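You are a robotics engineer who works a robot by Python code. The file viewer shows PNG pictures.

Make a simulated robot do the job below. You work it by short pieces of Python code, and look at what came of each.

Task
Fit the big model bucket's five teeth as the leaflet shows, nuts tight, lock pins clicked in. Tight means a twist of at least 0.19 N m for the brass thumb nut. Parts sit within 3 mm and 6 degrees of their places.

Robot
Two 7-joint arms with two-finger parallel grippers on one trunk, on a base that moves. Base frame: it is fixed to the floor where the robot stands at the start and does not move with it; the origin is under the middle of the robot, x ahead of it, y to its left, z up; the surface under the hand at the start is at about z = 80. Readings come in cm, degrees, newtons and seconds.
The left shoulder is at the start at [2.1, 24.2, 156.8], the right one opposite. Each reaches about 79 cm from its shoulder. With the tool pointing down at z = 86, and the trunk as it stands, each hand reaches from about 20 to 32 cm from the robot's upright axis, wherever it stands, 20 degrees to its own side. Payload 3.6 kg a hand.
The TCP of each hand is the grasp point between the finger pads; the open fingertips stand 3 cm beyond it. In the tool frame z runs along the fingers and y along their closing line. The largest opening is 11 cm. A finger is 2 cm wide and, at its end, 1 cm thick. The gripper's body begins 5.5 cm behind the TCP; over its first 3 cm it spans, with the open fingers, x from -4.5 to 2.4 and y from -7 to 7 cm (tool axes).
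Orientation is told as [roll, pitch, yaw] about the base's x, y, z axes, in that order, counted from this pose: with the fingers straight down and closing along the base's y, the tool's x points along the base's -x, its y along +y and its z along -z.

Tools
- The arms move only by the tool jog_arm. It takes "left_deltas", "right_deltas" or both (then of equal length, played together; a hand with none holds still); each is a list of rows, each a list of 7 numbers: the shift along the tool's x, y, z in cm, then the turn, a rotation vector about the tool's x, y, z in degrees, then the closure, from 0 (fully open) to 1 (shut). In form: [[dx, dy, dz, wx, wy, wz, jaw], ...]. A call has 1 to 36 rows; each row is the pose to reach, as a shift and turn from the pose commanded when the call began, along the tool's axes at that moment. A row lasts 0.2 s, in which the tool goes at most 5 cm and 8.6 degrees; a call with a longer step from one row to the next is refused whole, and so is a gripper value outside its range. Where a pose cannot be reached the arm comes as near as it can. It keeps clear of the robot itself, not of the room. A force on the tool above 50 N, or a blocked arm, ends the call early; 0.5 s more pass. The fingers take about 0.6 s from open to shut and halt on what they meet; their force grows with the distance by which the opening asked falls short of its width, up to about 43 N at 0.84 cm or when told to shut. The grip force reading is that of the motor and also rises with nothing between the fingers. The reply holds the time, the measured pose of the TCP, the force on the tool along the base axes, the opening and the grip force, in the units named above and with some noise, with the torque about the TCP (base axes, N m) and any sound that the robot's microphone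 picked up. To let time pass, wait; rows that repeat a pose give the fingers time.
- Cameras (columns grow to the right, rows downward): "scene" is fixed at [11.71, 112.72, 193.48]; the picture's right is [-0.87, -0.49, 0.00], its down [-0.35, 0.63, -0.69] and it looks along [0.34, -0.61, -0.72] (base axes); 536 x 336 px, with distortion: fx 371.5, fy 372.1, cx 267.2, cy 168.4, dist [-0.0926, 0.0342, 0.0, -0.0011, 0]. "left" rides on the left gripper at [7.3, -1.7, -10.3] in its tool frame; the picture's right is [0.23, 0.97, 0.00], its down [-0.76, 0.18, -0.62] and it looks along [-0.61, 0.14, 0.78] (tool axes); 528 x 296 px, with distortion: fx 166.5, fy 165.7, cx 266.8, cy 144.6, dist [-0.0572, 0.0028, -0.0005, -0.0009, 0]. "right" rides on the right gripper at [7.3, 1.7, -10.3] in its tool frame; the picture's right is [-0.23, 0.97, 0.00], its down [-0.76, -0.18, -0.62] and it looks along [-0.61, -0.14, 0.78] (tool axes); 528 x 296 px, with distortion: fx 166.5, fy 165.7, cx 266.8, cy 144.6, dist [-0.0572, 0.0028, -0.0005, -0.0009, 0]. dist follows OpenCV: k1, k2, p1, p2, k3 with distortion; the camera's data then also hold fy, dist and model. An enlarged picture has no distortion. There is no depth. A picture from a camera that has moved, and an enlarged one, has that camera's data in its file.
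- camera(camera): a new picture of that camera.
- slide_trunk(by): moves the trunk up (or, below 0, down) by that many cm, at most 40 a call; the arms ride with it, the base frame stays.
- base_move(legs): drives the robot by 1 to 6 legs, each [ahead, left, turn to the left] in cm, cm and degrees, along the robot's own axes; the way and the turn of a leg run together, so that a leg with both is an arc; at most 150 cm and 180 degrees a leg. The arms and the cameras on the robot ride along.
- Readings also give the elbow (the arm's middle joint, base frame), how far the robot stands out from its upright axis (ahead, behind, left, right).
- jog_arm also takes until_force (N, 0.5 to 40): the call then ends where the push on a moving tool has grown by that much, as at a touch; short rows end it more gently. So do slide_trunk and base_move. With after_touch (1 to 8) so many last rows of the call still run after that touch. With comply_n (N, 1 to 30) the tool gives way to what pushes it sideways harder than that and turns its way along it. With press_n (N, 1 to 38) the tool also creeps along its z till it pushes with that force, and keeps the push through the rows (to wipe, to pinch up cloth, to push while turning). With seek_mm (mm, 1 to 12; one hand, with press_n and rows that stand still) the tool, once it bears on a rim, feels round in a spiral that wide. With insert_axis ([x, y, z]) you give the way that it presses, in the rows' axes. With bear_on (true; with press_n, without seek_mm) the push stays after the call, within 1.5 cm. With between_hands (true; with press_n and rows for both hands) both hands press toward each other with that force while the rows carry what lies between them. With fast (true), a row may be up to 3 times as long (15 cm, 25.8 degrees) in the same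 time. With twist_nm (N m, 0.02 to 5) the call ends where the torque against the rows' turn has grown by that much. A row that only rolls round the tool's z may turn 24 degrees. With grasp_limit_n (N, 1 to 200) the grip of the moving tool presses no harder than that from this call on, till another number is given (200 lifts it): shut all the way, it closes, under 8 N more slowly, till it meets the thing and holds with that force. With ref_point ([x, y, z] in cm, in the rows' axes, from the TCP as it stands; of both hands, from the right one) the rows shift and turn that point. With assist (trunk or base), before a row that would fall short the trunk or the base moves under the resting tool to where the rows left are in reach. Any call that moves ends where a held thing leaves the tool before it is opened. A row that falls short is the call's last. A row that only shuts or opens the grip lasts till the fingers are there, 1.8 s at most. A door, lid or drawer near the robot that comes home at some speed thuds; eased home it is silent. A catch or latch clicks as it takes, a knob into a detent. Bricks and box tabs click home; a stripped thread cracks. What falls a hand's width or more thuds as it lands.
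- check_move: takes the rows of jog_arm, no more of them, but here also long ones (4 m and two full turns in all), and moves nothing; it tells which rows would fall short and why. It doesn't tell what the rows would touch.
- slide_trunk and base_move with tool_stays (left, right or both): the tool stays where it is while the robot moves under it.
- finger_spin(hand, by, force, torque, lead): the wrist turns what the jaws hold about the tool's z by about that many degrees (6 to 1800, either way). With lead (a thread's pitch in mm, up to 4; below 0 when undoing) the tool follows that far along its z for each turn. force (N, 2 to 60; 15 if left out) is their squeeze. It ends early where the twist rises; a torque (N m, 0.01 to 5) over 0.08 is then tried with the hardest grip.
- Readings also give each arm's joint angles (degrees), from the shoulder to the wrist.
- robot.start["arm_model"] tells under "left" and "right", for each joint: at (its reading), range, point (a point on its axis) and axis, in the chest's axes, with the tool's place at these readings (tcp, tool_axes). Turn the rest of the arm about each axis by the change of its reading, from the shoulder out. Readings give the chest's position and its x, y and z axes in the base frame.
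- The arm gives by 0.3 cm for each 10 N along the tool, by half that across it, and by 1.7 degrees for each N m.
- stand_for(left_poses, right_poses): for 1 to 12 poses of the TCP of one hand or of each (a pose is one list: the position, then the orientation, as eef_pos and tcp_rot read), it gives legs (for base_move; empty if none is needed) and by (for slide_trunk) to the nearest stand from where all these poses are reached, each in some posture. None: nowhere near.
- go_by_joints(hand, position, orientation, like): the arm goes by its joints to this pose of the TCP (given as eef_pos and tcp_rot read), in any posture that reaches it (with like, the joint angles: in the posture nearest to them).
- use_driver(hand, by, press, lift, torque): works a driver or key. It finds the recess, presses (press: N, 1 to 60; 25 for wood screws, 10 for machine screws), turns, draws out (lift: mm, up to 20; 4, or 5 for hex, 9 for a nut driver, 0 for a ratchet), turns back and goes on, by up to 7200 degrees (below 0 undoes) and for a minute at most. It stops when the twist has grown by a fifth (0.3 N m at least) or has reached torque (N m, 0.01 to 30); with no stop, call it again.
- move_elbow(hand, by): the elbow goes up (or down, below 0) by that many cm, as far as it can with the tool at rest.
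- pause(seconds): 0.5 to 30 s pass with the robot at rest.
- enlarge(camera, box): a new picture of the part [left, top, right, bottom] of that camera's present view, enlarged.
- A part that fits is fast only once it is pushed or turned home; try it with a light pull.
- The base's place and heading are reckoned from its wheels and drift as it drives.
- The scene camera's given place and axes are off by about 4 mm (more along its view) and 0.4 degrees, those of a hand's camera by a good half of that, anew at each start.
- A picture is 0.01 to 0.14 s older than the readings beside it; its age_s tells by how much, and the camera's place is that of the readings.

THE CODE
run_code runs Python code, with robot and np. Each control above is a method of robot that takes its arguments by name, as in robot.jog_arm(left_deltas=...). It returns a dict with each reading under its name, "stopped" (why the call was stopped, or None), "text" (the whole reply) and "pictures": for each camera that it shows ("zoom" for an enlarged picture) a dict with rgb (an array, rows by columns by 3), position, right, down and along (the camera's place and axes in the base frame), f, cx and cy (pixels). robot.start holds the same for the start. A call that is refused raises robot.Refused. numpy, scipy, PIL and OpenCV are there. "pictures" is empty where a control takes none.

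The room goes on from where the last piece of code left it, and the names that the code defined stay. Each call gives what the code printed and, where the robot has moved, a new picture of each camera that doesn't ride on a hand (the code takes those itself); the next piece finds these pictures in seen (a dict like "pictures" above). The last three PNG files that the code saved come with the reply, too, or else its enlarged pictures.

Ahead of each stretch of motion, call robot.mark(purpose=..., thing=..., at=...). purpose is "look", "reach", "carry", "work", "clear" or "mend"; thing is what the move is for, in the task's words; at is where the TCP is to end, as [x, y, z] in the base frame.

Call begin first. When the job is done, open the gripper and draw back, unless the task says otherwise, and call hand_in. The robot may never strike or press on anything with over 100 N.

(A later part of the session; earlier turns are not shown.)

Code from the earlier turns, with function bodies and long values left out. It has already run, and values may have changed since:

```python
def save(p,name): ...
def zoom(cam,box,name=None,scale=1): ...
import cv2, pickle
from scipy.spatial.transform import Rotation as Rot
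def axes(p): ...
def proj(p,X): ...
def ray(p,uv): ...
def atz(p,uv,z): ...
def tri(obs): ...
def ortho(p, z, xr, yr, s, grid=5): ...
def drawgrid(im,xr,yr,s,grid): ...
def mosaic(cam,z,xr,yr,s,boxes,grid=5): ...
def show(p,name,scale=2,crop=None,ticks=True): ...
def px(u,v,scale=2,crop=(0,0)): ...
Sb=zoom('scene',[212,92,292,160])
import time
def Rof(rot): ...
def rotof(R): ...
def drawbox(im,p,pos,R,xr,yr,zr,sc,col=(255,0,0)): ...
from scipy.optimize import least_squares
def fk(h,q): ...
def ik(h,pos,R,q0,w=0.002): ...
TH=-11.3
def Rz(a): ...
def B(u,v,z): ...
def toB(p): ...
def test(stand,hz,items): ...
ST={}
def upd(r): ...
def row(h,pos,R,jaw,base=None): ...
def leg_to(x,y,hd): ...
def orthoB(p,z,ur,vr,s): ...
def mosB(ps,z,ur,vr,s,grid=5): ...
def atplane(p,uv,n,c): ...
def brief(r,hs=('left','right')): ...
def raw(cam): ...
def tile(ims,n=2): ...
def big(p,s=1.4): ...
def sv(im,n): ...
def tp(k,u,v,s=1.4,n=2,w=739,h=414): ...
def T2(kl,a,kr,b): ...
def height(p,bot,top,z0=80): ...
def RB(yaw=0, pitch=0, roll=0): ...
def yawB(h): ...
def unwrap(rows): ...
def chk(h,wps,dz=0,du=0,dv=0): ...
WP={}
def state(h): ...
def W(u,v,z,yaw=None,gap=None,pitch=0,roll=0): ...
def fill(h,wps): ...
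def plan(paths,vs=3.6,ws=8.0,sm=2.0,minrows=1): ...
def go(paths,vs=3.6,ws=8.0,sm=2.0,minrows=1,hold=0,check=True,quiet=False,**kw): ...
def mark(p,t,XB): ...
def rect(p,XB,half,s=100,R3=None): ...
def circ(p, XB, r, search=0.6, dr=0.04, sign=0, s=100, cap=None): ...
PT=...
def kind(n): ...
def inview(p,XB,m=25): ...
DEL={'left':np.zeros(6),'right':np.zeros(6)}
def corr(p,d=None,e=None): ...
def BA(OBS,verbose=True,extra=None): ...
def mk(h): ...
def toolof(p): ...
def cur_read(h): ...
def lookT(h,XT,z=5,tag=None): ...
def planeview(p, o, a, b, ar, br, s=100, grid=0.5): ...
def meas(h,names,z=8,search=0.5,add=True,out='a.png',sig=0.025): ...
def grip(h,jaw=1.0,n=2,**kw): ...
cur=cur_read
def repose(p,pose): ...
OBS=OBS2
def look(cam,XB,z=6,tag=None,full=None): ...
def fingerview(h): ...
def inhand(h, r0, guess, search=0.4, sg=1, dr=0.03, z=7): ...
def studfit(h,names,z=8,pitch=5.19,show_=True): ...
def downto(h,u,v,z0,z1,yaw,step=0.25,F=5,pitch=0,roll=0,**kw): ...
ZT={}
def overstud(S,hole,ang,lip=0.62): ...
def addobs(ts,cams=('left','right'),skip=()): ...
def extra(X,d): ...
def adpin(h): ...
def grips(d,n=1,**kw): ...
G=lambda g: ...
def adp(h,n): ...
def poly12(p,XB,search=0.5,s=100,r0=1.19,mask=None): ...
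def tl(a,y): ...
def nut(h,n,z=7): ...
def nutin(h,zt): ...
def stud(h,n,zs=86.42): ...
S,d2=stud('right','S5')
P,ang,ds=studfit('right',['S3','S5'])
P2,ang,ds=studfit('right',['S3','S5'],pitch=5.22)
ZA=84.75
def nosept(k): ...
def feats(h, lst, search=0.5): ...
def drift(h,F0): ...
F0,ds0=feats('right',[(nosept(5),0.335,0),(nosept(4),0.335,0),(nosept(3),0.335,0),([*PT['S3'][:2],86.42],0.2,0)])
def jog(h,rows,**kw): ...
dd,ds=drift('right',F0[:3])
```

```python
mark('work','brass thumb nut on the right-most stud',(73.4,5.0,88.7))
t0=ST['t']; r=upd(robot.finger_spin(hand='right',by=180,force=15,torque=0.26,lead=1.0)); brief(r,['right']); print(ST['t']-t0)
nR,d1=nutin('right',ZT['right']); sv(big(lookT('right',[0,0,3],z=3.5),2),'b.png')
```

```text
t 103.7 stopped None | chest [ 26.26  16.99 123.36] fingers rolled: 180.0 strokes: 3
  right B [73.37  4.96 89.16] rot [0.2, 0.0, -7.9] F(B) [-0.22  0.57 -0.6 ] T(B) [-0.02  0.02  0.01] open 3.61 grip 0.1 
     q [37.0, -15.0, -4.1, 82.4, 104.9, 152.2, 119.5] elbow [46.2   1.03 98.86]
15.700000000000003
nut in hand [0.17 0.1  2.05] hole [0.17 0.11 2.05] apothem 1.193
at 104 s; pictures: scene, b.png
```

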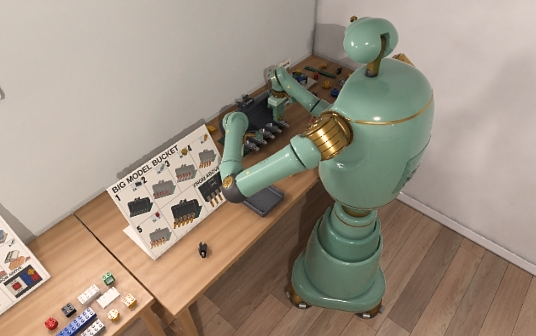

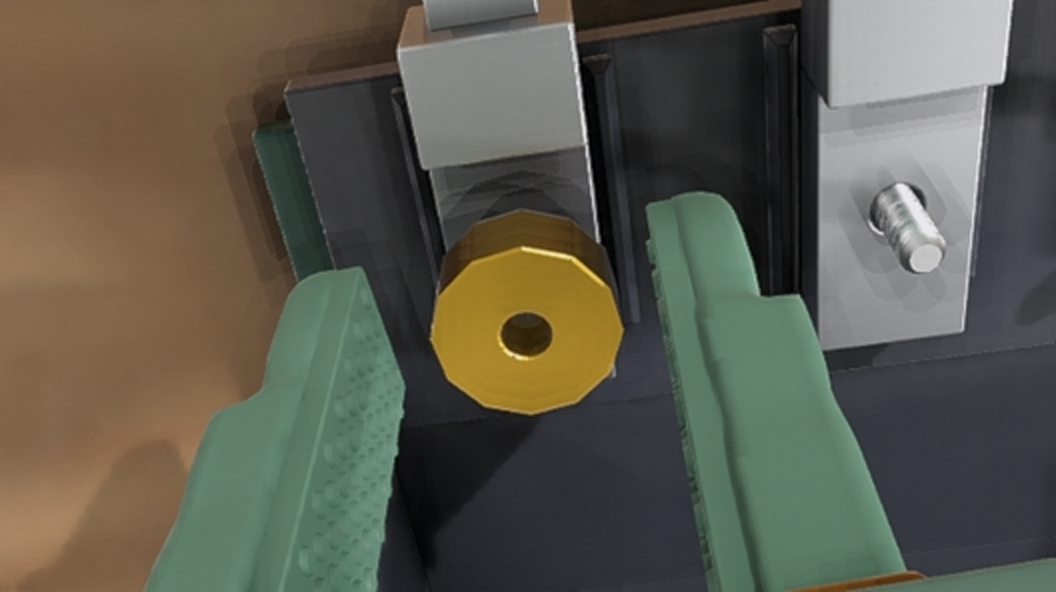

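```python
WP['right'][6]=G(3.6); WP['right'][3]=3.4
r=jog('right',[[0.1*k/3,0.08*k/3,0,0,0,-20*k,G(3.6)] for k in (1,2,3)])
nR,d1=nutin('right',ZT['right'])
w=time.time(); t0=ST['t']; r=upd(robot.finger_spin(hand='right',by=1800,force=15,torque=0.26,lead=1.0)); brief(r,['right']); print(ST['t']-t0,time.time()-w)
nR,d1=nutin('right',ZT['right']); sv(big(lookT('right',[0,0,3],z=3.5),2),'b.png')
```

```text
t 105.0 stopped None | chest [ 26.25  17.   123.4 ] right joints allow a turn about the tool's z of: [60.0, -270.0]
  right B [73.22  5.03 89.18] rot [0.0, -0.1, 51.9] F(B) [ 1.08 -0.8   0.3 ] T(B) [-0.    0.02 -0.02] open 3.61 grip 0.2 
     q [38.6, -5.0, -16.5, 82.7, 120.4, 153.7, 70.6] elbow [47.08 -4.01 98.91]
nut in hand [ 0.18 -0.24  2.05] hole [ 0.19 -0.24  2.05] apothem 1.188
t 184.7 stopped None | chest [ 26.29  17.08 123.42] fingers rolled: 897.0 strokes: 7
  right B [73.57  4.98 89.65] rot [-0.4, 0.5, -124.1] F(B) [ 0.43 -0.12  0.7 ] T(B) [0.01 0.01 0.02] open 3.56 grip 0.0 
     q [49.0, 12.4, -41.4, 82.2, 165.0, 137.4, -79.0] elbow [ 50.78 -11.93 102.33]
79.69999999999999 95.55348467826843
nut in hand [-0.23 -0.01  2.05] hole [-0.23 -0.04  2.05] apothem 1.131
at 185 s; pictures: scene, b.png
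```

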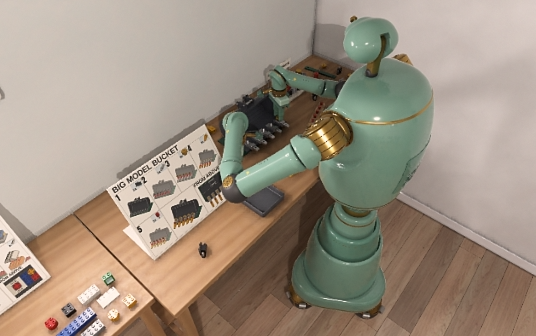

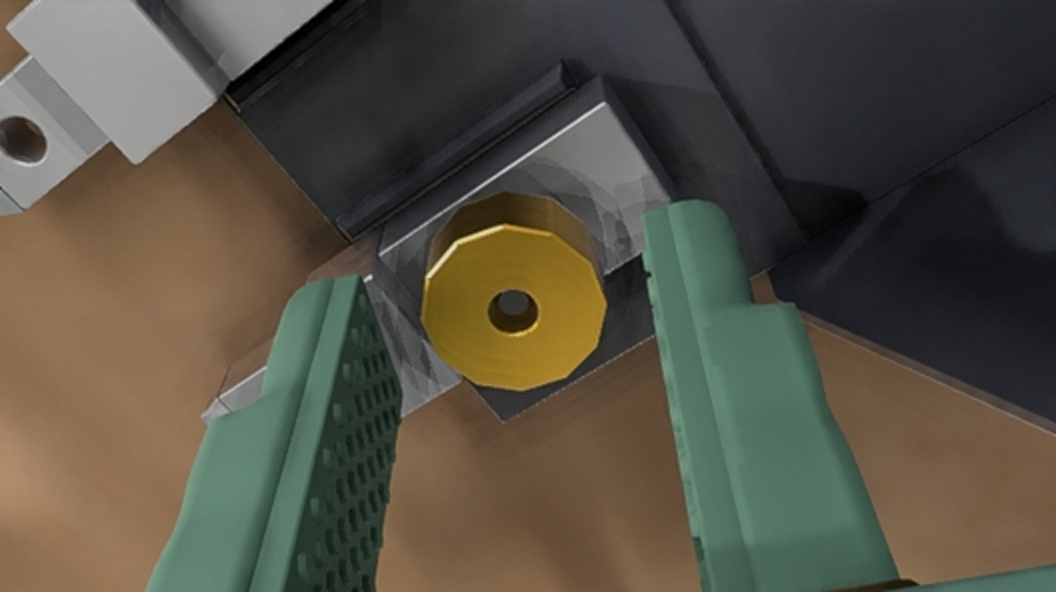

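```python
print(r['text']); print({k:v for k,v in r.items() if k not in ('text','pictures')}.keys())
P=zoom('scene',[225,65,325,150]); sv(big(P,2.5),'a.png')
```

```text
t: 184.7
left_eef_pos: [72.1, 26.3, 89.9]
left_tcp_rot: [-0.1, 0.4, 28.3]
left_wrist_force: [0.3, -0.9, -0.1]
left_mean force: [0.14, 0.04, -0.13]
left_ft_torque: [0.0, 0.0, 0.0]
left_opening: 3.98
left_gripper_force: 0.0
left_joint angles: [47.9, 43.0, -53.6, 108.1, 100.5, -122.5, 133.2]
left_elbow: [56.51, 50.79, 106.08]
right_eef_pos: [73.12, -9.53, 89.65]
right_tcp_rot: [-0.4, 0.5, -124.1]
right_wrist_force: [0.4, -0.2, 0.7]
right_mean force: [0.0, 0.04, -0.08]
right_ft_torque: [0.01, 0.01, 0.02]
right_opening: 3.56
right_gripper_force: 0.0
right_joint angles: [49.0, 12.4, -41.4, 82.2, 165.0, 137.4, -79.0]
right_elbow: [47.46, -21.65, 102.33]
trunk travel left (down, up): [-34.8, 41.6]
robot x, y, heading: [25.24, 12.28, -11.1]
stands out: [58.1, 31.0, 51.4, 36.4]
chest position: [29.13, 11.6, 123.42]
chest axes: [[0.975, -0.1937, -0.1085], [0.1949, 0.9808, -0.0001], [0.1064, -0.0211, 0.9941]]
fingers rolled: 897.0
strokes: 7
dict_keys(['stopped', 't', 'left_eef_pos', 'left_tcp_rot', 'left_wrist_force', 'left_mean force', 'left_ft_torque', 'left_opening', 'left_gripper_force', 'left_joint angles', 'left_elbow', 'right_eef_pos', 'right_tcp_rot', 'right_wrist_force', 'right_mean force', 'right_ft_torque', 'right_opening', 'right_gripper_force', 'right_joint angles', 'right_elbow', 'trunk travel left (down, up)', 'robot x, y, heading', 'stands out', 'chest position', 'chest axes', 'fingers rolled', 'strokes'])
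at 185 s; pictures: a.png
```

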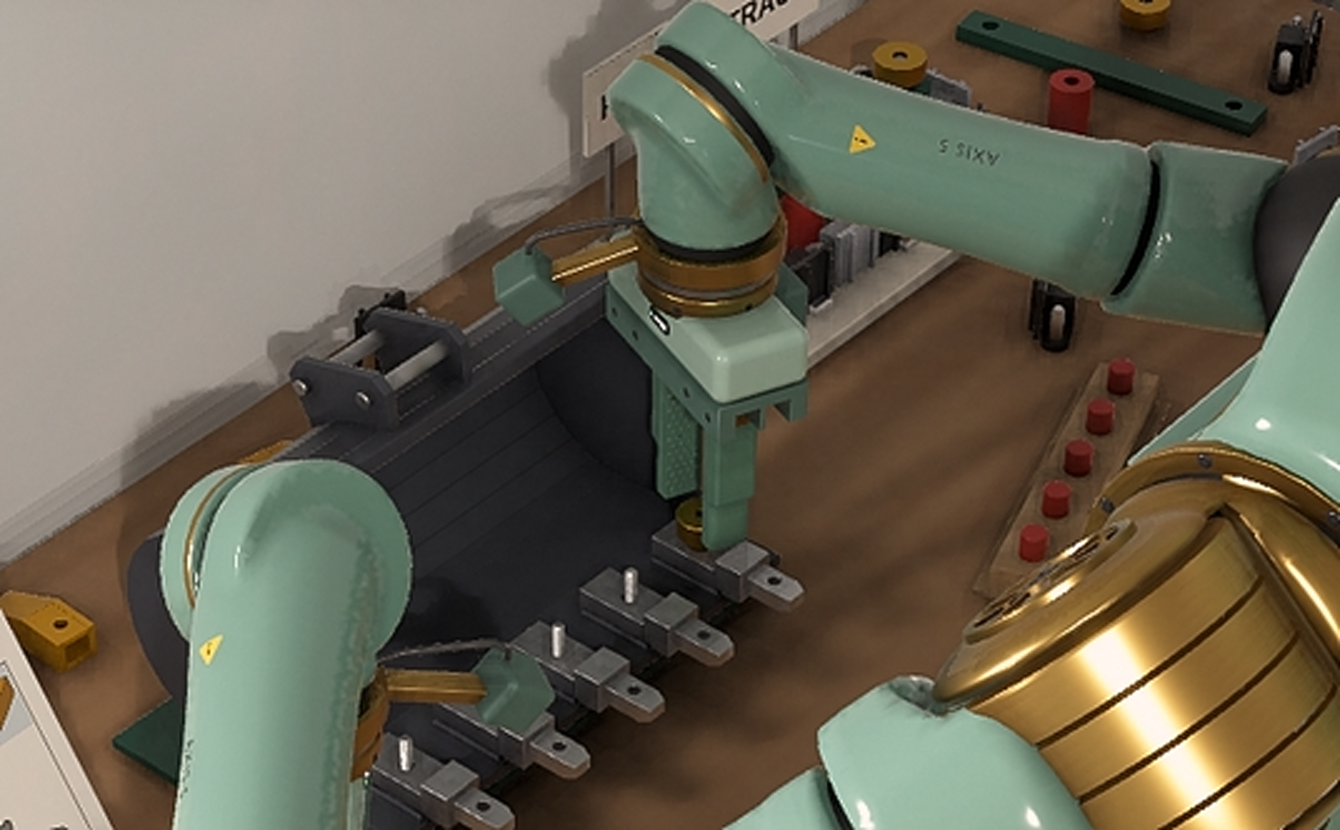

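```python
Sb2=zoom('scene',[212,92,292,160]); a=big(Sb,2); b=big(Sb2,2)
m=np.dstack([a[...,0],b[...,1],b[...,2]]); sv(np.clip(m.astype(float)*1.6,0,255).astype(np.uint8),'a.png')
def shift(pa,pb,c,w=20):
    A=cv2.cvtColor(big(pa,4),cv2.COLOR_RGB2GRAY).astype(np.float32);Bm=cv2.cvtColor(big(pb,4),cv2.COLOR_RGB2GRAY).astype(np.float32)
    x,y=c[0]*2,c[1]*2; w*=2; T=A[y-w:y+w,x-w:x+w]; R_=cv2.matchTemplate(Bm[y-w-60:y+w+60,x-w-60:x+w+60],T,cv2.TM_CCOEFF_NORMED); _,mx,_,l=cv2.minMaxLoc(R_); return ((np.array(l)-60)/4*150/1804).round(2).tolist(),round(mx,2)
for n,c in dict(earpin=(452,134),earpin2=(390,121),tooth=(150,370),stud3=(649,368),stud4=(722,312)).items(): print(n,shift(Sb,Sb2,c))
sv(tile([big(raw('left')),big(raw('right'))]),'b.png')
```

```text
earpin ([0.0, 0.0], 1.0)
earpin2 ([0.0, 0.0], 0.98)
tooth ([0.0, 0.0], 1.0)
stud3 ([0.0, 0.0], 0.94)
stud4 ([0.0, 0.0], 0.94)
at 185 s; pictures: a.png, b.png
```

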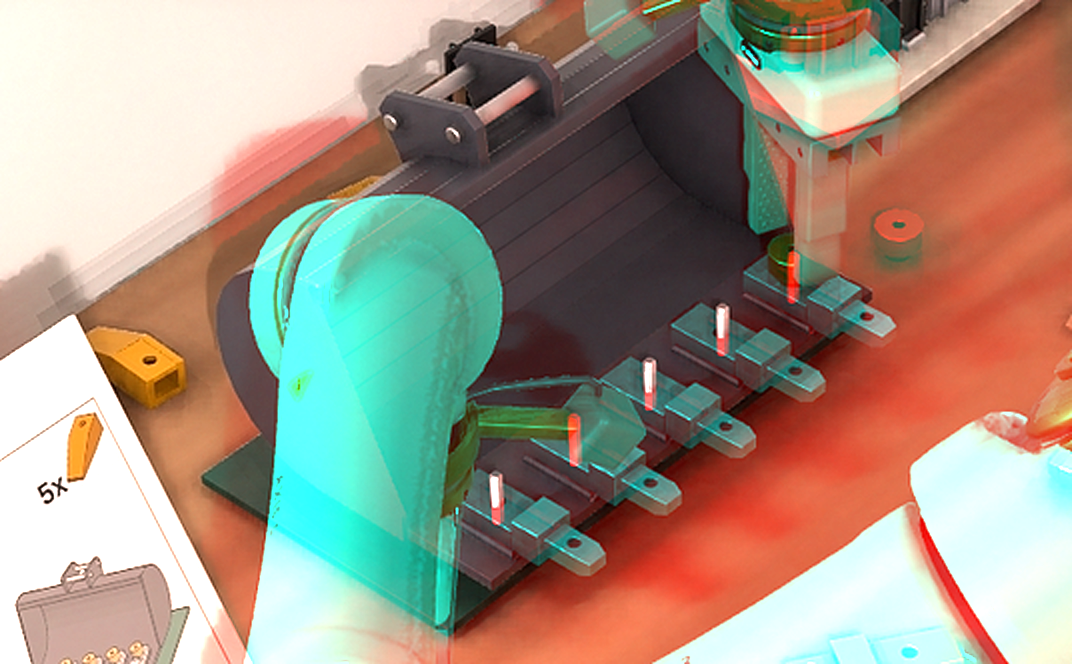

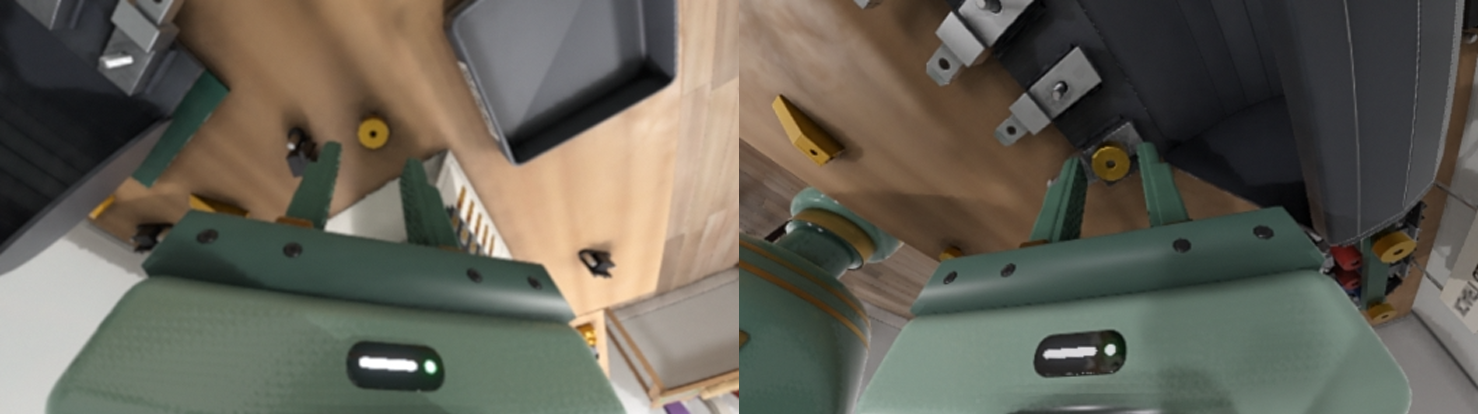

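```python
def nutfree(h,zt,z=7):
    pos,R=cur(h); XB=toB(pos+R@np.array([0,0,zt])); p=look(h,XB,z=z); q=corr(p); cam=toB(q['position'])
    for it in range(2):
        X,ap,ph,Xh,d=poly12(q,XB,0.45); XB=cam+(X-cam)*1.203/ap
    a=R.T@(B(*XB)-pos); print('nut',XB,'in tool',a,'apothem',round(ap,3),'phase',round(ph,1),'hole-centre',(Xh-X)[:2]); return XB,a,ph,d
XB,a,ph,d=nutfree('right',2.7); P,ang,ds=studfit('right',['S3','S4']); print(P[5]); sv(tile([d]+ds,3),'a.png')
```

```text
nut [73.63  5.23 86.88] in tool [ 0.23 -0.03  2.78] apothem 1.203 phase 14.7 hole-centre [0. 0.]
studs [73.69 15.56 86.45  0.61] res 0.002
[73.58  5.18 86.45]
at 185 s; pictures: a.png
```

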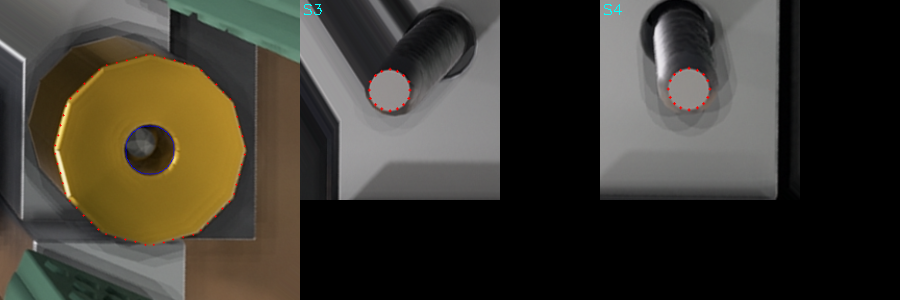

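```python
PT.update({'N3':[74.54,-4.75,81.82]})
ds=addobs([40.5,47.2,51.0,57.0,63.5,67.5,73.4,76.6,82.4,184.7],skip=('N3','N2','A1h','A1n'))
print(len(ds)); sv(tile([cv2.resize(d,(130,130)) for d in ds],11),'a.png')
def finger_obs(h):
    # pixel of the two inner front tip corners and the visible inner rear corner
    p=lookT(h,[0.3,0,2.5],z=4.5); pos,R=cur(h); return p,planeview(p,pos+R[:,2]*3.0,R[:,1],R[:,0],(-3,3),(-2,1.6),130)
pfl,i1=finger_obs('left'); pfr,i2=finger_obs('right'); sv(tile([i1,i2]),'b.png'); print(ST['left_opening'],ST['right_opening'])
```

```text
37
3.98 3.56
at 185 s; pictures: a.png, b.png
```

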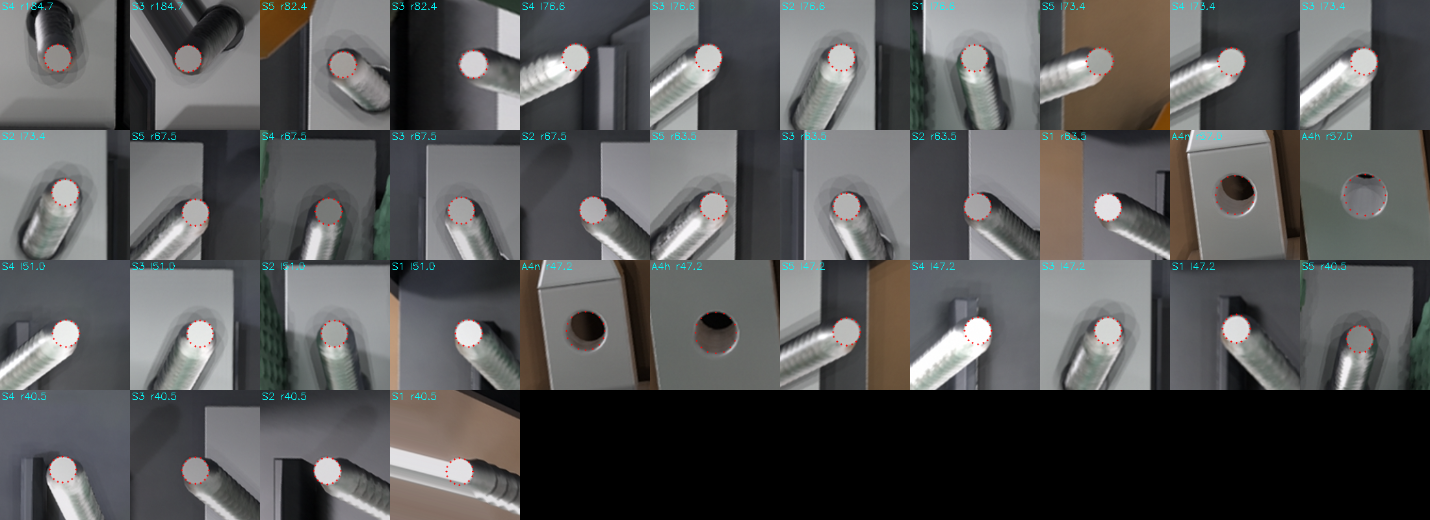

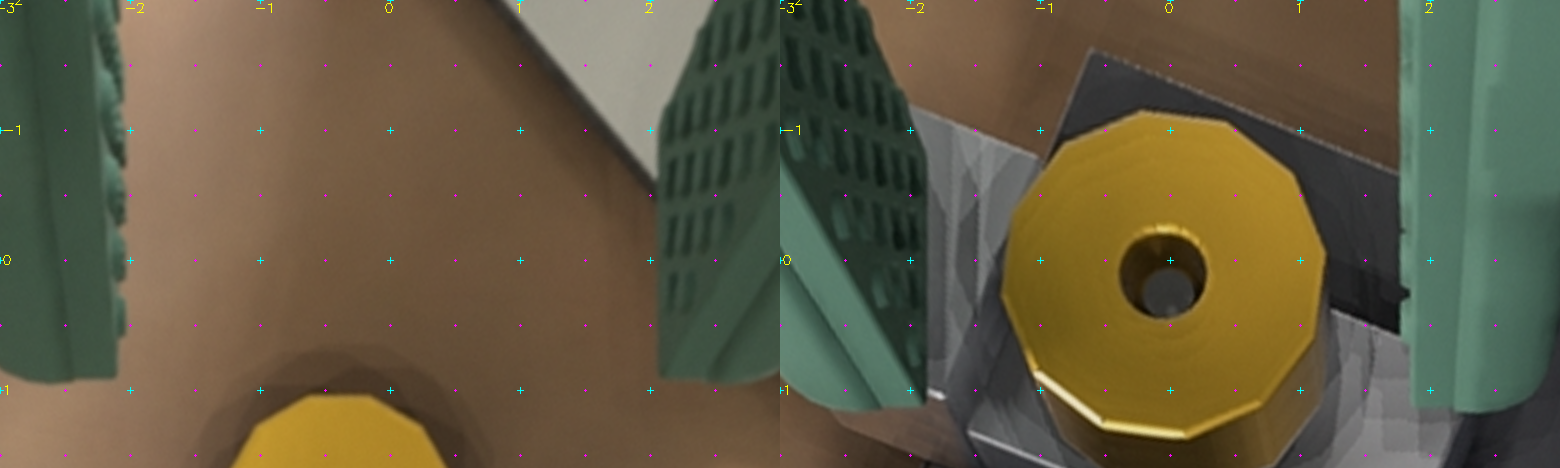

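```python
FO=[]
for h,p,cs in (('left',pfl,[(0.89,-2.10),(0.91,2.07),(-1.03,2.07)]),('right',pfr,[(1.12,-1.87),(1.12,1.86),(-0.82,-1.87)])):
    pos,R=p['pose']
    for x,y in cs:
        uv=proj(corr(p),pos+R@[x,y,3]); FO.append((h,p,uv,np.sign(x),np.sign(y),ST[h+'_opening']))
def extra2(X,d):
    r=list(extra(X,d)); a=0.97
    pts=[]
    for h,p,uv,sx,sy,g in FO:
        q=corr(p,d[0 if h=='left' else 1]); pos,R=p['pose']; o,dr=ray(q,uv); P_=R.T@(o-pos); D=R.T@dr; Q=P_+D*(3-P_[2])/D[2]; pts.append((Q[0]-sx*a,Q[1]-sy*(g/2+0.085)))
    r+=list(np.array(pts).ravel()/0.02)
    r+=[(X['A4h'][2]-X['A3h'][2])/0.05,(X['A4n'][2]-X['A3n'][2])/0.05]
    return np.array(r)
import inspect
def BA(OBS,verbose=True,extra=None):
    names=sorted({o['n'] for o in OBS}); views=sorted({(o['p']['cam'],o['p']['t']) for o in OBS}); pre=[]
    for o in OBS:
        p=o['p']; A=axes(p); pre.append((names.index(o['n']),views.index((p['cam'],p['t'])),0 if p['cam']=='left' else 1,A,np.asarray(p['position']),np.array([(o['uv'][0]-p['cx'])/p['f'],(o['uv'][1]-p['cy'])/p['f'],1]),o['sig']))
    I,V,C,AA,PP,DD,SG=[np.array([a[k] for a in pre]) for k in range(7)]
    DD/=np.linalg.norm(DD,axis=1)[:,None]; X0=np.array([PT[n] for n in names],float); nv=len(views)
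    def res(x):
        d=x[:12].reshape(2,6)[C]+x[12:12+6*nv].reshape(nv,6)[V]; X=x[12+6*nv:].reshape(-1,3)[I]@Rz(TH).T
        c=np.einsum('nij,nj->ni',AA,X-PP)-d[:,:3]; dr=Rot.from_rotvec(np.radians(d[:,3:])).apply(DD)
        return c-dr*np.sum(c*dr,1)[:,None]
    def f(x):
        X=x[12+6*nv:].reshape(-1,3)
        r=[(res(x)/SG[:,None]).ravel(),(x[:12].reshape(2,6)/[.2,.2,.3,.25,.25,.25]).ravel(),(x[12:12+6*nv].reshape(nv,6)/[.08,.08,.08,.13,.13,.13]).ravel(),((X-X0)/1.5).ravel()]
        if extra: r.append(extra(dict(zip(names,X)),x[:12].reshape(2,6)))
        return np.concatenate(r)
    s=least_squares(f,np.r_[DEL['left'],DEL['right'],np.zeros(6*nv),X0.ravel()],loss='soft_l1',f_scale=2,max_nfev=15)
    sd=np.sqrt(np.diag(np.linalg.inv(s.jac.T@s.jac)))
    DEL['left'],DEL['right']=s.x[:6].copy(),s.x[6:12].copy(); X=s.x[12+6*nv:].reshape(-1,3); SD=sd[12+6*nv:].reshape(-1,3); e=np.linalg.norm(res(s.x),axis=1)
    for n,x in zip(names,X): PT[n]=x.tolist()
    print('dL',DEL['left'],sd[:6]);print('dR',DEL['right'],sd[6:12]); print('rms',np.sqrt((e**2).mean()).round(3))
    if verbose:
        for n,x,s_ in zip(names,X,SD): print(n,x,s_)
    print('view sd',s.x[12:12+6*nv].reshape(nv,6).std(0)); return s
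s=BA(OBS,True,extra2); print(s.fun[-14:-2]*0.02)
S_=np.array([PT['S%d'%k] for k in range(1,6)]); print('pitch',np.linalg.norm(S_[0]-S_[4])/4)
```

```text
dL [ 0.12  0.01  0.18 -0.24 -0.06  0.04] [0.02 0.03 0.04 0.1  0.08 0.07]
dR [ 0.08  0.11 -0.1  -0.05 -0.06 -0.05] [0.03 0.03 0.05 0.12 0.08 0.07]
rms 0.017
A2h [49.49 63.05 81.11] [0.1 0.1 0.1]
A2n [47.37 58.97 81.24] [0.09 0.1  0.12]
A3h [55.77 18.61 81.11] [0.03 0.03 0.07]
A3n [58.38 22.4  81.23] [0.03 0.03 0.08]
A4h [52.62  3.1  81.1 ] [0.05 0.05 0.08]
A4n [57.17  3.7  81.26] [0.03 0.05 0.08]
A5h [ 53.1  -28.42  81.08] [0.04 0.05 0.07]
A5n [ 55.94 -32.05  81.2 ] [0.04 0.04 0.08]
N1 [65.65 40.   81.76] [0.12 0.13 0.32]
N3 [74.52 -4.76 81.77] [0.03 0.03 0.05]
N4 [ 58.12 -37.67  81.93] [0.06 0.21 0.3 ]
P1 [62.76 -7.77 83.16] [0.05 0.06 0.06]
P2 [ 63.87 -11.26  83.16] [0.05 0.06 0.06]
P3 [ 64.99 -14.78  83.16] [0.05 0.06 0.06]
P4 [ 66.1  -18.32  83.16] [0.05 0.06 0.06]
P5 [ 67.22 -21.82  83.16] [0.05 0.06 0.06]
S1 [73.75 25.83 86.39] [0.03 0.03 0.05]
S2 [73.68 20.64 86.39] [0.03 0.03 0.05]
S3 [73.61 15.44 86.39] [0.03 0.02 0.05]
S4 [73.55 10.25 86.39] [0.03 0.02 0.05]
S5 [73.48  5.06 86.39] [0.03 0.03 0.05]
view sd [0.05 0.05 0.05 0.04 0.04 0.05]
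[-0.02 -0.01 -0.    0.    0.   -0.    0.    0.   -0.   -0.    0.01  0.  ]
pitch 5.193593391461301
at 185 s; pictures: none, as the robot has not moved
```

```python
def stroke(h,deg,shift=(0,0,0),grip_n=10,twist=0.08,step=24,gap=3.4):
    s=np.array(shift,float); rows=[]
    if np.linalg.norm(s)>0.07:
        n=int(np.ceil(np.linalg.norm(s)/0.5)); rows+=[[*(s*k/n),0,0,0,WP[h][6]] for k in range(1,n+1)]
    else: s=np.zeros(3)
    rows.append([*s,0,0,0,1]); n=int(np.ceil(deg/step))
    rows+=[[s[0],s[1],s[2]+0.1*deg*k/n/360,0,0,deg*k/n,1] for k in range(1,n+1)]
    y0=state(h)[3]
    r=upd(robot.jog_arm(**{h+'_deltas':[list(map(float,x)) for x in rows]},twist_nm=twist,grasp_limit_n=grip_n))
    WP[h][3]=y0-deg*(0.5 if r['stopped'] else 1); WP[h][6]=1.0; y1=state(h)[3]; WP[h][3]=y1
    print('t',r['t'],'turned %.0f to yaw %.0f'%(y0-y1,y1),'z',ST[h+'_eef_pos'][2],'F',toB(ST[h+'_wrist_force']),'Tz',ST[h+'_ft_torque'][2],'open',ST[h+'_opening'],'grip',ST[h+'_gripper_force'],r['stopped'] or '',[l for l in r['text'].split('\n') if 'sound' in l or 'hear' in l or 'short' in l or 'reach' in l])
    return r
def back(h,yaw,gap=3.4):
    d=yaw-state(h)[3]; n=int(np.ceil(abs(d)/24)); rows=[[0,0,0,0,0,0,G(gap)]]+[[0,0,0,0,0,-d*k/n,G(gap)] for k in range(1,n+1)]
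    r=upd(robot.jog_arm(**{h+'_deltas':[list(map(float,x)) for x in rows]})); WP[h][3]=yaw; WP[h][6]=G(gap)
    if r['stopped'] or 'reach' in r['text']: brief(r,[h])
    return r
WP['right'][3]=247; WP['right'][6]=G(3.56)
XB,a,ph,d=nutfree('right',2.78); print(state('right'))
r=stroke('right',240,a-[0,0,2.12])
XB,a,ph,d=nutfree('right',2.12); sv(d,'a.png')
```

```text
nut [73.57  5.09 86.86] in tool [ 0.07 -0.02  2.79] apothem 1.203 phase 14.7 hole-centre [0.   0.01]
[ 73.57   4.98  89.65 247.2    0.18   0.62   0.68]
t 189.1 turned 240 to yaw 7 z 88.86 F [ 0.9 -4.   1.5] Tz 0.02 open 2.26 grip 9.8  []
nut [73.32  5.1  86.75] in tool [0.08 0.01 2.11] apothem 1.204 phase 16.3 hole-centre [-0.  0.]
at 189 s; pictures: scene, a.png
```

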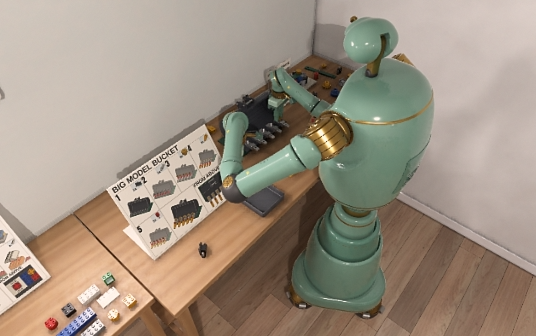

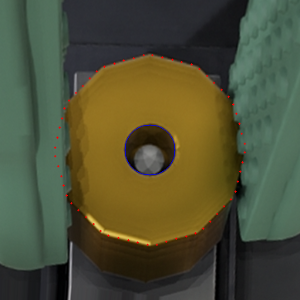

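```python
def rundown(h,y0,deg,n,zt=2.12,tol=0.09):
    for i in range(n):
        back(h,y0); XB,a,ph,d=nutfree(h,zt); s=a-[0,0,zt]
        if np.linalg.norm(s)>0.5: print('large offset'); return None
        if np.linalg.norm(s)<tol: s=(0,0,0)
        r=stroke(h,deg,s)
        if r['stopped'] or abs(ST[h+'_ft_torque'][2])>0.07: return r
    return r
r=rundown('right',163,168,5)
XB,a,ph,d=nutfree('right',2.12); sv(big(lookT('right',[0,0,3],z=3.5),2),'b.png')
```

```text
nut [73.49  5.   86.62] in tool [0.03 0.1  2.15] apothem 1.203 phase 15.4 hole-centre [-0. -0.]
t 194.7 turned 151 to yaw 13 z 88.74 F [3.45 2.63 0.1 ] Tz -0.06 open 2.29 grip 8.9 stopped in row 9 (right hand): the torque grew by the amount asked; the commanded pose is now the measured one []
nut [73.46  4.9  86.71] in tool [0.03 0.01 2.03] apothem 1.203 phase 4.4 hole-centre [-0.  0.]
at 195 s; pictures: scene, b.png
```

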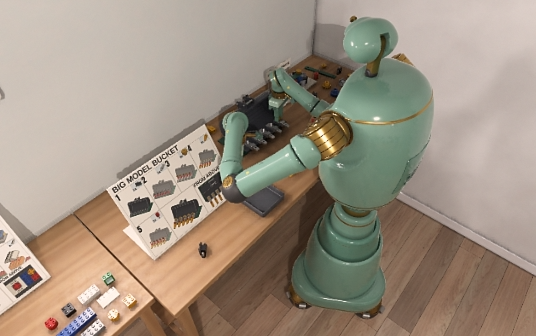

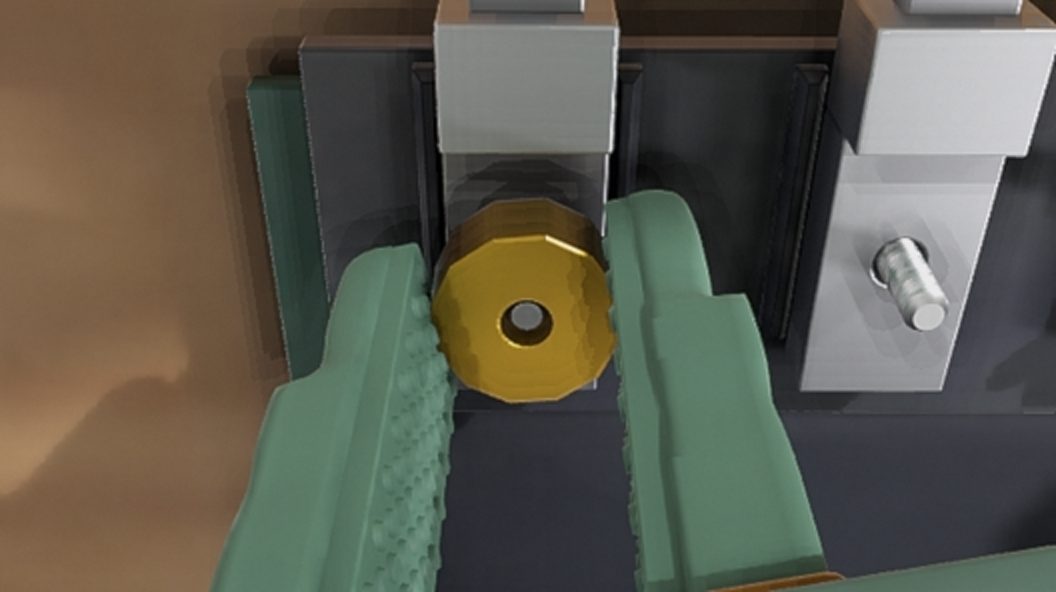

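```python
def tighten(h,deg,twist,step=1.5):
    n=int(np.ceil(deg/step)); rows=[[0,0,0,0,0,0,1]]+[[0,0,0,0,0,deg*k/n,1] for k in range(1,n+1)]
    y0=state(h)[3]; r=upd(robot.jog_arm(**{h+'_deltas':[list(map(float,x)) for x in rows]},twist_nm=twist,grasp_limit_n=200))
    y1=state(h)[3]; WP[h][3]=y1; WP[h][6]=1.0; brief(r,[h]); print('turned %.1f'%(y0-y1)); return r
r=tighten('right',39,0.27)
XB,a,ph,d=nutfree('right',2.08)
```

```text
t 199.3 stopped stopped in row 9 (right hand): the torque grew by the amount asked; the commanded pose is now the measured one | chest [ 26.26  17.08 123.39] right joints allow a turn about the tool's z of: [10.0, -330.0] stopped in row 9 (right hand): the torque grew by the amount asked; the commanded pose is now the measured one
  right B [73.49  4.89 88.74] rot [0.3, 0.2, -9.6] F(B) [-2.37 -0.37  1.2 ] T(B) [ 0.06  0.08 -0.05] open 2.21 grip 39.6 
     q [37.1, -14.4, -4.7, 81.4, 107.5, 150.4, 123.7] elbow [46.07  1.24 98.87]
turned 10.9
nut [73.45  4.92 86.72] in tool [0.02 0.02 2.02] apothem 1.203 phase 25.0 hole-centre [ 0. -0.]
at 199 s; pictures: scene, 617_zoom.png
```

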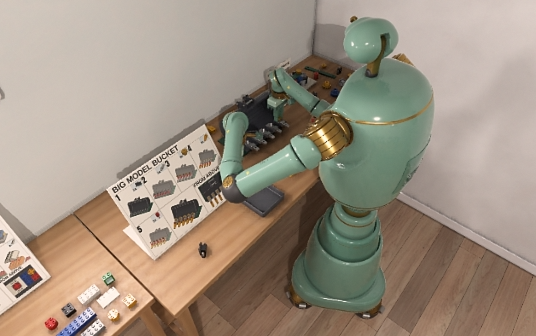

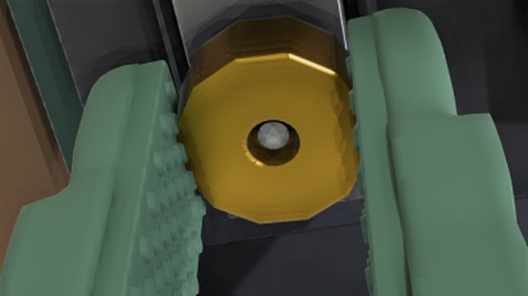

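```python
r=jog('right',[[0,0,0,0,0,0.75*k,1] for k in range(1,5)],twist_nm=0.45)
XB,a,ph,d=nutfree('right',2.05); print(r['text'])
```

```text
t 200.6 stopped None | chest [ 26.3   17.11 123.39] right joints allow a turn about the tool's z of: [10.0, -340.0]
  right B [73.49  4.89 88.74] rot [0.3, 0.1, -11.5] F(B) [1.49 0.71 1.4 ] T(B) [-0.01 -0.06  0.26] open 2.21 grip 39.5 
     q [37.0, -14.7, -4.3, 81.6, 106.9, 150.3, 125.2] elbow [46.24  1.05 98.66]
nut [73.45  4.93 86.74] in tool [0.04 0.02 2.  ] apothem 1.203 phase 22.9 hole-centre [-0.   -0.01]
t: 200.6
left_eef_pos: [72.1, 26.32, 89.89]
left_tcp_rot: [-0.1, 0.4, 28.3]
left_wrist_force: [-0.4, -0.6, 0.7]
left_ft_torque: [0.02, 0.01, 0.01]
left_opening: 3.98
left_gripper_force: 0.0
left_joint angles: [47.9, 43.0, -53.6, 108.1, 100.6, -122.5, 133.3]
left_elbow: [56.53, 50.81, 106.25]
right_eef_pos: [73.02, -9.6, 88.74]
right_tcp_rot: [0.3, 0.1, -11.5]
right_wrist_force: [1.6, 0.4, 1.4]
right_ft_torque: [-0.02, -0.06, 0.26]
right_opening: 2.21
right_gripper_force: 39.5
right_joint angles: [37.0, -14.7, -4.3, 81.6, 106.9, 150.3, 125.2]
right_elbow: [45.55, -8.03, 98.66]
right joints allow a turn about the tool's z of: [10.0, -340.0]
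trunk travel left (down, up): [-34.7, 41.6]
robot x, y, heading: [25.25, 12.28, -11.1]
stands out: [57.0, 31.0, 51.4, 30.7]
chest position: [29.14, 11.63, 123.39]
chest axes: [[0.975, -0.1936, -0.1087], [0.1947, 0.9809, -0.0003], [0.1067, -0.0209, 0.9941]]
at 201 s; pictures: scene, 621_zoom.png
```

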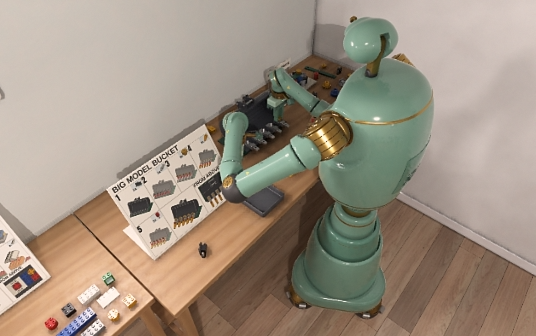

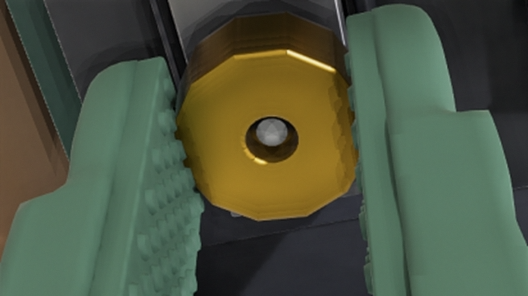

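```python
ZN=81.78
XL,phL,d1=nut('left','N1')
mark('clear','brass thumb nut on the right-most stud',(73.5,5,92))
r=grip('right',G(3.4),1)
mark('reach','brass thumb nuts',(XL[0],XL[1],83.9))
r=go({'right':[W(73.5,4.9,92,3,3.4),W(71,-3,93,25,3.8),W(58.1,-37.7,90,100,4.0)],'left':[W(XL[0],XL[1],87,40,4.0),W(XL[0],XL[1],83.9,None,3.6)]},hold=1)
XL,phL,d1=nut('left','N1',6); XR,phR,d2=nut('right','N4')
sv(tile([d1,d2]),'a.png'); sv(tile([big(raw('left')),big(raw('right'))]),'b.png')
```

```text
N1 [65.52 40.   81.78] apothem 1.202 phase 10.1 hole [65.52 40.   81.78] in tool [-0.07  0.08  8.11]
t 201.2 stopped None | chest [ 26.3   17.09 123.39] right joints allow a turn about the tool's z of: [10.0, -340.0]
  right B [73.48  5.01 88.57] rot [0.3, 0.3, -12.0] F(B) [-0.53  0.1   0.3 ] T(B) [ 0.   -0.02  0.01] open 3.42 grip 0.0 
     q [37.1, -14.9, -4.1, 81.3, 107.0, 150.0, 125.9] elbow [46.1   1.05 98.72]
CHECK right hand would fall short: row 3, 4, 5, 6, 7, 8, 9, 10, 11, 12, 13, 14, 15, 16, 17, 18 (row 3: the arm would meet the robot's body; short by 2.1 cm and 6.0 degrees; another posture of the arm reaches the last pose; with assist the robot looks for a place from which the rows are in reach)
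Traceback (most recent call last):
  File "code70", line 7, in <module>
    r=go({'right':[W(73.5,4.9,92,3,3.4),W(71,-3,93,25,3.8),W(58.1,-37.7,90,100,4.0)],'left':[W(XL[0],XL[1],87,40,4.0),W(XL[0],XL[1],83.9,None,3.6)]},hold=1)
  File "code24", line 37, in go
    if 'every row is in reach' not in c['text']: print('CHECK',c['text']); raise RuntimeError('not in reach')
                                                                           ^^^^^^^^^^^^^^^^^^^^^^^^^^^^^^^^^^
RuntimeError: not in reach
at 201 s; pictures: scene, 624_zoom.png
```

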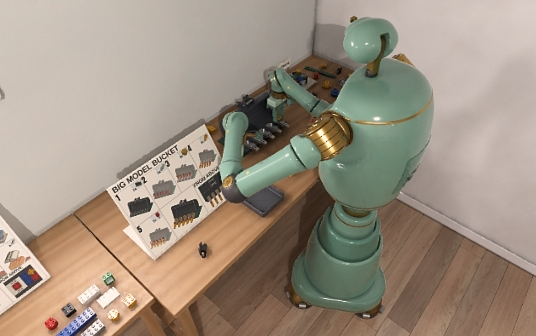

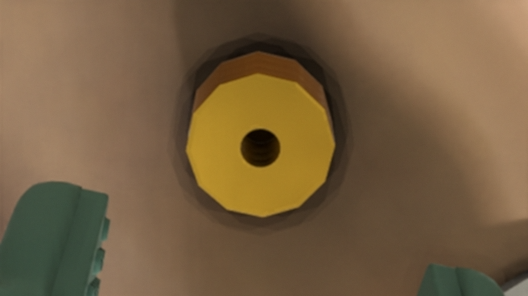

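```python
def tryp(paths,**kw):
    out,ends=plan(paths,**kw); return robot.check_move(**out)['text']
for name,wp in dict(a=[W(73.5,5,90.5,25,3.4),W(71,-3,90.7,45,3.8),W(58.1,-37.7,90,100,4.0)],b=[W(73.5,5,90.5,0,3.4),W(71,-3,90.7,15,3.8),W(58.1,-37.7,90,100,4.0)],
   c=[W(73.5,5,88.6,30,3.4),W(73.5,5,90.6,45,3.4),W(71,-3,91,55,3.8),W(58.1,-37.7,90,100,4.0)]).items(): print(name,tryp({'right':wp}))
```

```text
a every row is in reach
b right hand would fall short: row 3, 4, 5, 6, 7, 8, 9, 10, 11, 12, 13, 14, 15, 16 (row 3: the arm would meet the robot's body; short by 1.3 cm and 2.0 degrees; another posture of the arm reaches the last pose; with assist the robot looks for a place from which the rows are in reach)
c every row is in reach
at 201 s; pictures: scene
```

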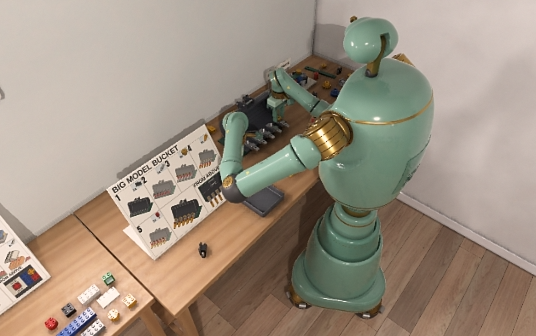

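```python
r=go({'right':[W(73.5,5,91,35,3.4),W(71,-3,91.3,52,3.8),W(58.1,-37.7,90,100,4.0)],'left':[W(XL[0],XL[1],87,40,4.0),W(XL[0],XL[1],83.9,None,3.6)]},hold=1)
XL,phL,d1=nut('left','N1',6); XR,phR,d2=nut('right','N4')
sv(tile([d1,d2]),'a.png'); sv(tile([big(raw('left')),big(raw('right'))]),'b.png')
```

```text
21 rows t 205.9 stopped None | chest [ 26.33  17.05 123.47] left joints allow a turn about the tool's z of: [290.0, -40.0] right joints allow a turn about the tool's z of: [190.0, -180.0]
  right B [ 57.78 -37.5   89.97] rot [-0.1, -0.3, 88.5] F(B) [0.18 0.14 0.4 ] T(B) [0.03 0.02 0.01] open 3.94 grip 0.1 
     q [9.4, 38.9, 26.1, 95.5, 154.6, 149.8, 0.9] elbow [ 32.42 -27.94 100.12]
  left B [65.68 39.96 84.05] rot [0.0, 0.0, 28.8] F(B) [-0.47 -0.2   0.5 ] T(B) [ 0.   -0.02  0.01] open 3.7 grip 0.0 
     q [41.3, 40.0, -53.0, 101.8, 88.4, -114.0, 124.6] elbow [ 44.08  59.53 103.51]
N1 [65.65 39.99 81.78] apothem 1.21 phase 9.9 hole [65.65 39.99 81.78] in tool [0.01 0.05 2.27]
N4 [ 58.02 -37.83  81.78] apothem 1.198 phase 4.6 hole [ 58.02 -37.83  81.78] in tool [ 0.41 -0.17  8.19]
at 206 s; pictures: scene, a.png, b.png
```

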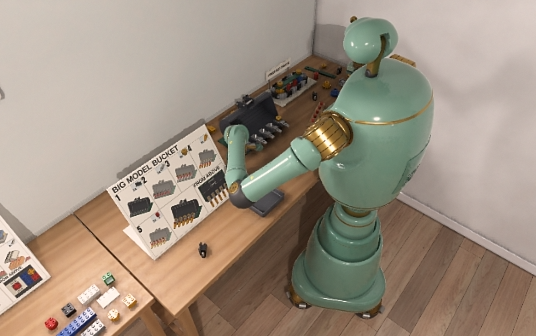

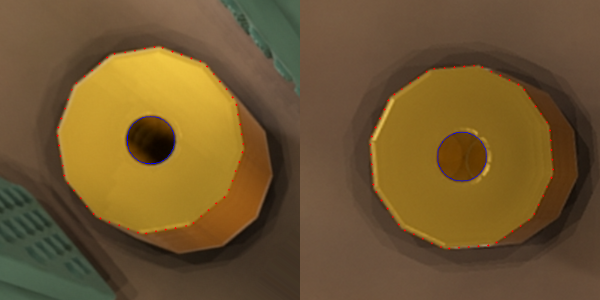

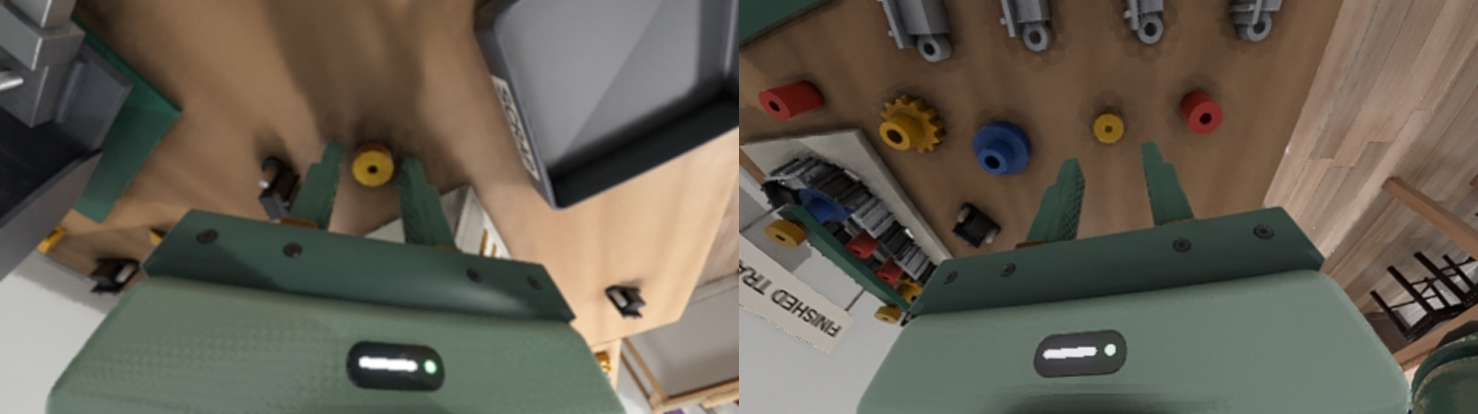

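```python
r=grip('left',1.0,1); XB,nL,ph,d0=nutfree('left',2.2)
mark('carry','brass thumb nut onto the left-most stud',(73.75,25.83,89.3))
r=go({'left':[W(65.9,39.4,89.5,44),W(72,29,93.7,62),W(73.75,25.83,93.5,68)],'right':[W(XR[0],XR[1],87,94.6,4.0),W(XR[0],XR[1],83.9,None,3.6)]},hold=1)
XB,nL,ph,d1=nutfree('left',2.2); S,d2=stud('left','S1',86.39); sv(tile([d0,d1,d2],3),'a.png'); sv(tile([big(lookT('left',[0,0,4],z=2.5)),big(raw('right'))]),'b.png')
```

```text
t 206.4 stopped None | chest [ 26.34  17.04 123.47] left joints allow a turn about the tool's z of: [290.0, -40.0]
  left B [65.64 39.93 84.09] rot [0.0, 0.0, 28.8] F(B) [0.25 0.25 1.  ] T(B) [-0.01  0.01  0.  ] open 2.21 grip 43.4 
     q [41.2, 40.1, -53.0, 102.0, 88.4, -114.0, 124.7] elbow [ 44.08  59.53 103.51]
nut [65.68 39.95 81.83] in tool [-0.05 -0.01  2.26] apothem 1.203 phase 2.0 hole-centre [ 0. -0.]
10 rows t 208.9 stopped None | chest [ 26.31  16.96 123.52] left joints allow a turn about the tool's z of: [340.0, -10.0] right joints allow a turn about the tool's z of: [200.0, -190.0]
  left B [73.47 25.85 93.6 ] rot [-0.2, -0.1, 56.4] F(B) [ 0.31 -0.04 -1.  ] T(B) [-0.01  0.01 -0.01] open 2.21 grip 42.9 
     q [65.0, 16.8, -62.7, 82.4, 101.8, -125.9, 167.2] elbow [ 55.19  47.65 108.68]
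  right B [ 58.16 -37.97  84.01] rot [-0.1, 0.4, 83.2] F(B) [-0.37  0.84 -0.1 ] T(B) [0.01 0.05 0.  ] open 3.68 grip 0.1 
     q [14.1, 26.4, 32.2, 87.7, 145.4, 138.3, 1.3] elbow [ 34.52 -22.2   96.44]
nut [73.54 26.22 90.82] in tool [-0.37  0.08  2.78] apothem 1.172 phase 29.0 hole-centre [ 0.02 -0.02]
S1 [73.64 25.96 86.39] r 0.2 in tool [-0.15 -0.09  7.21]
at 209 s; pictures: scene, a.png, b.png
```

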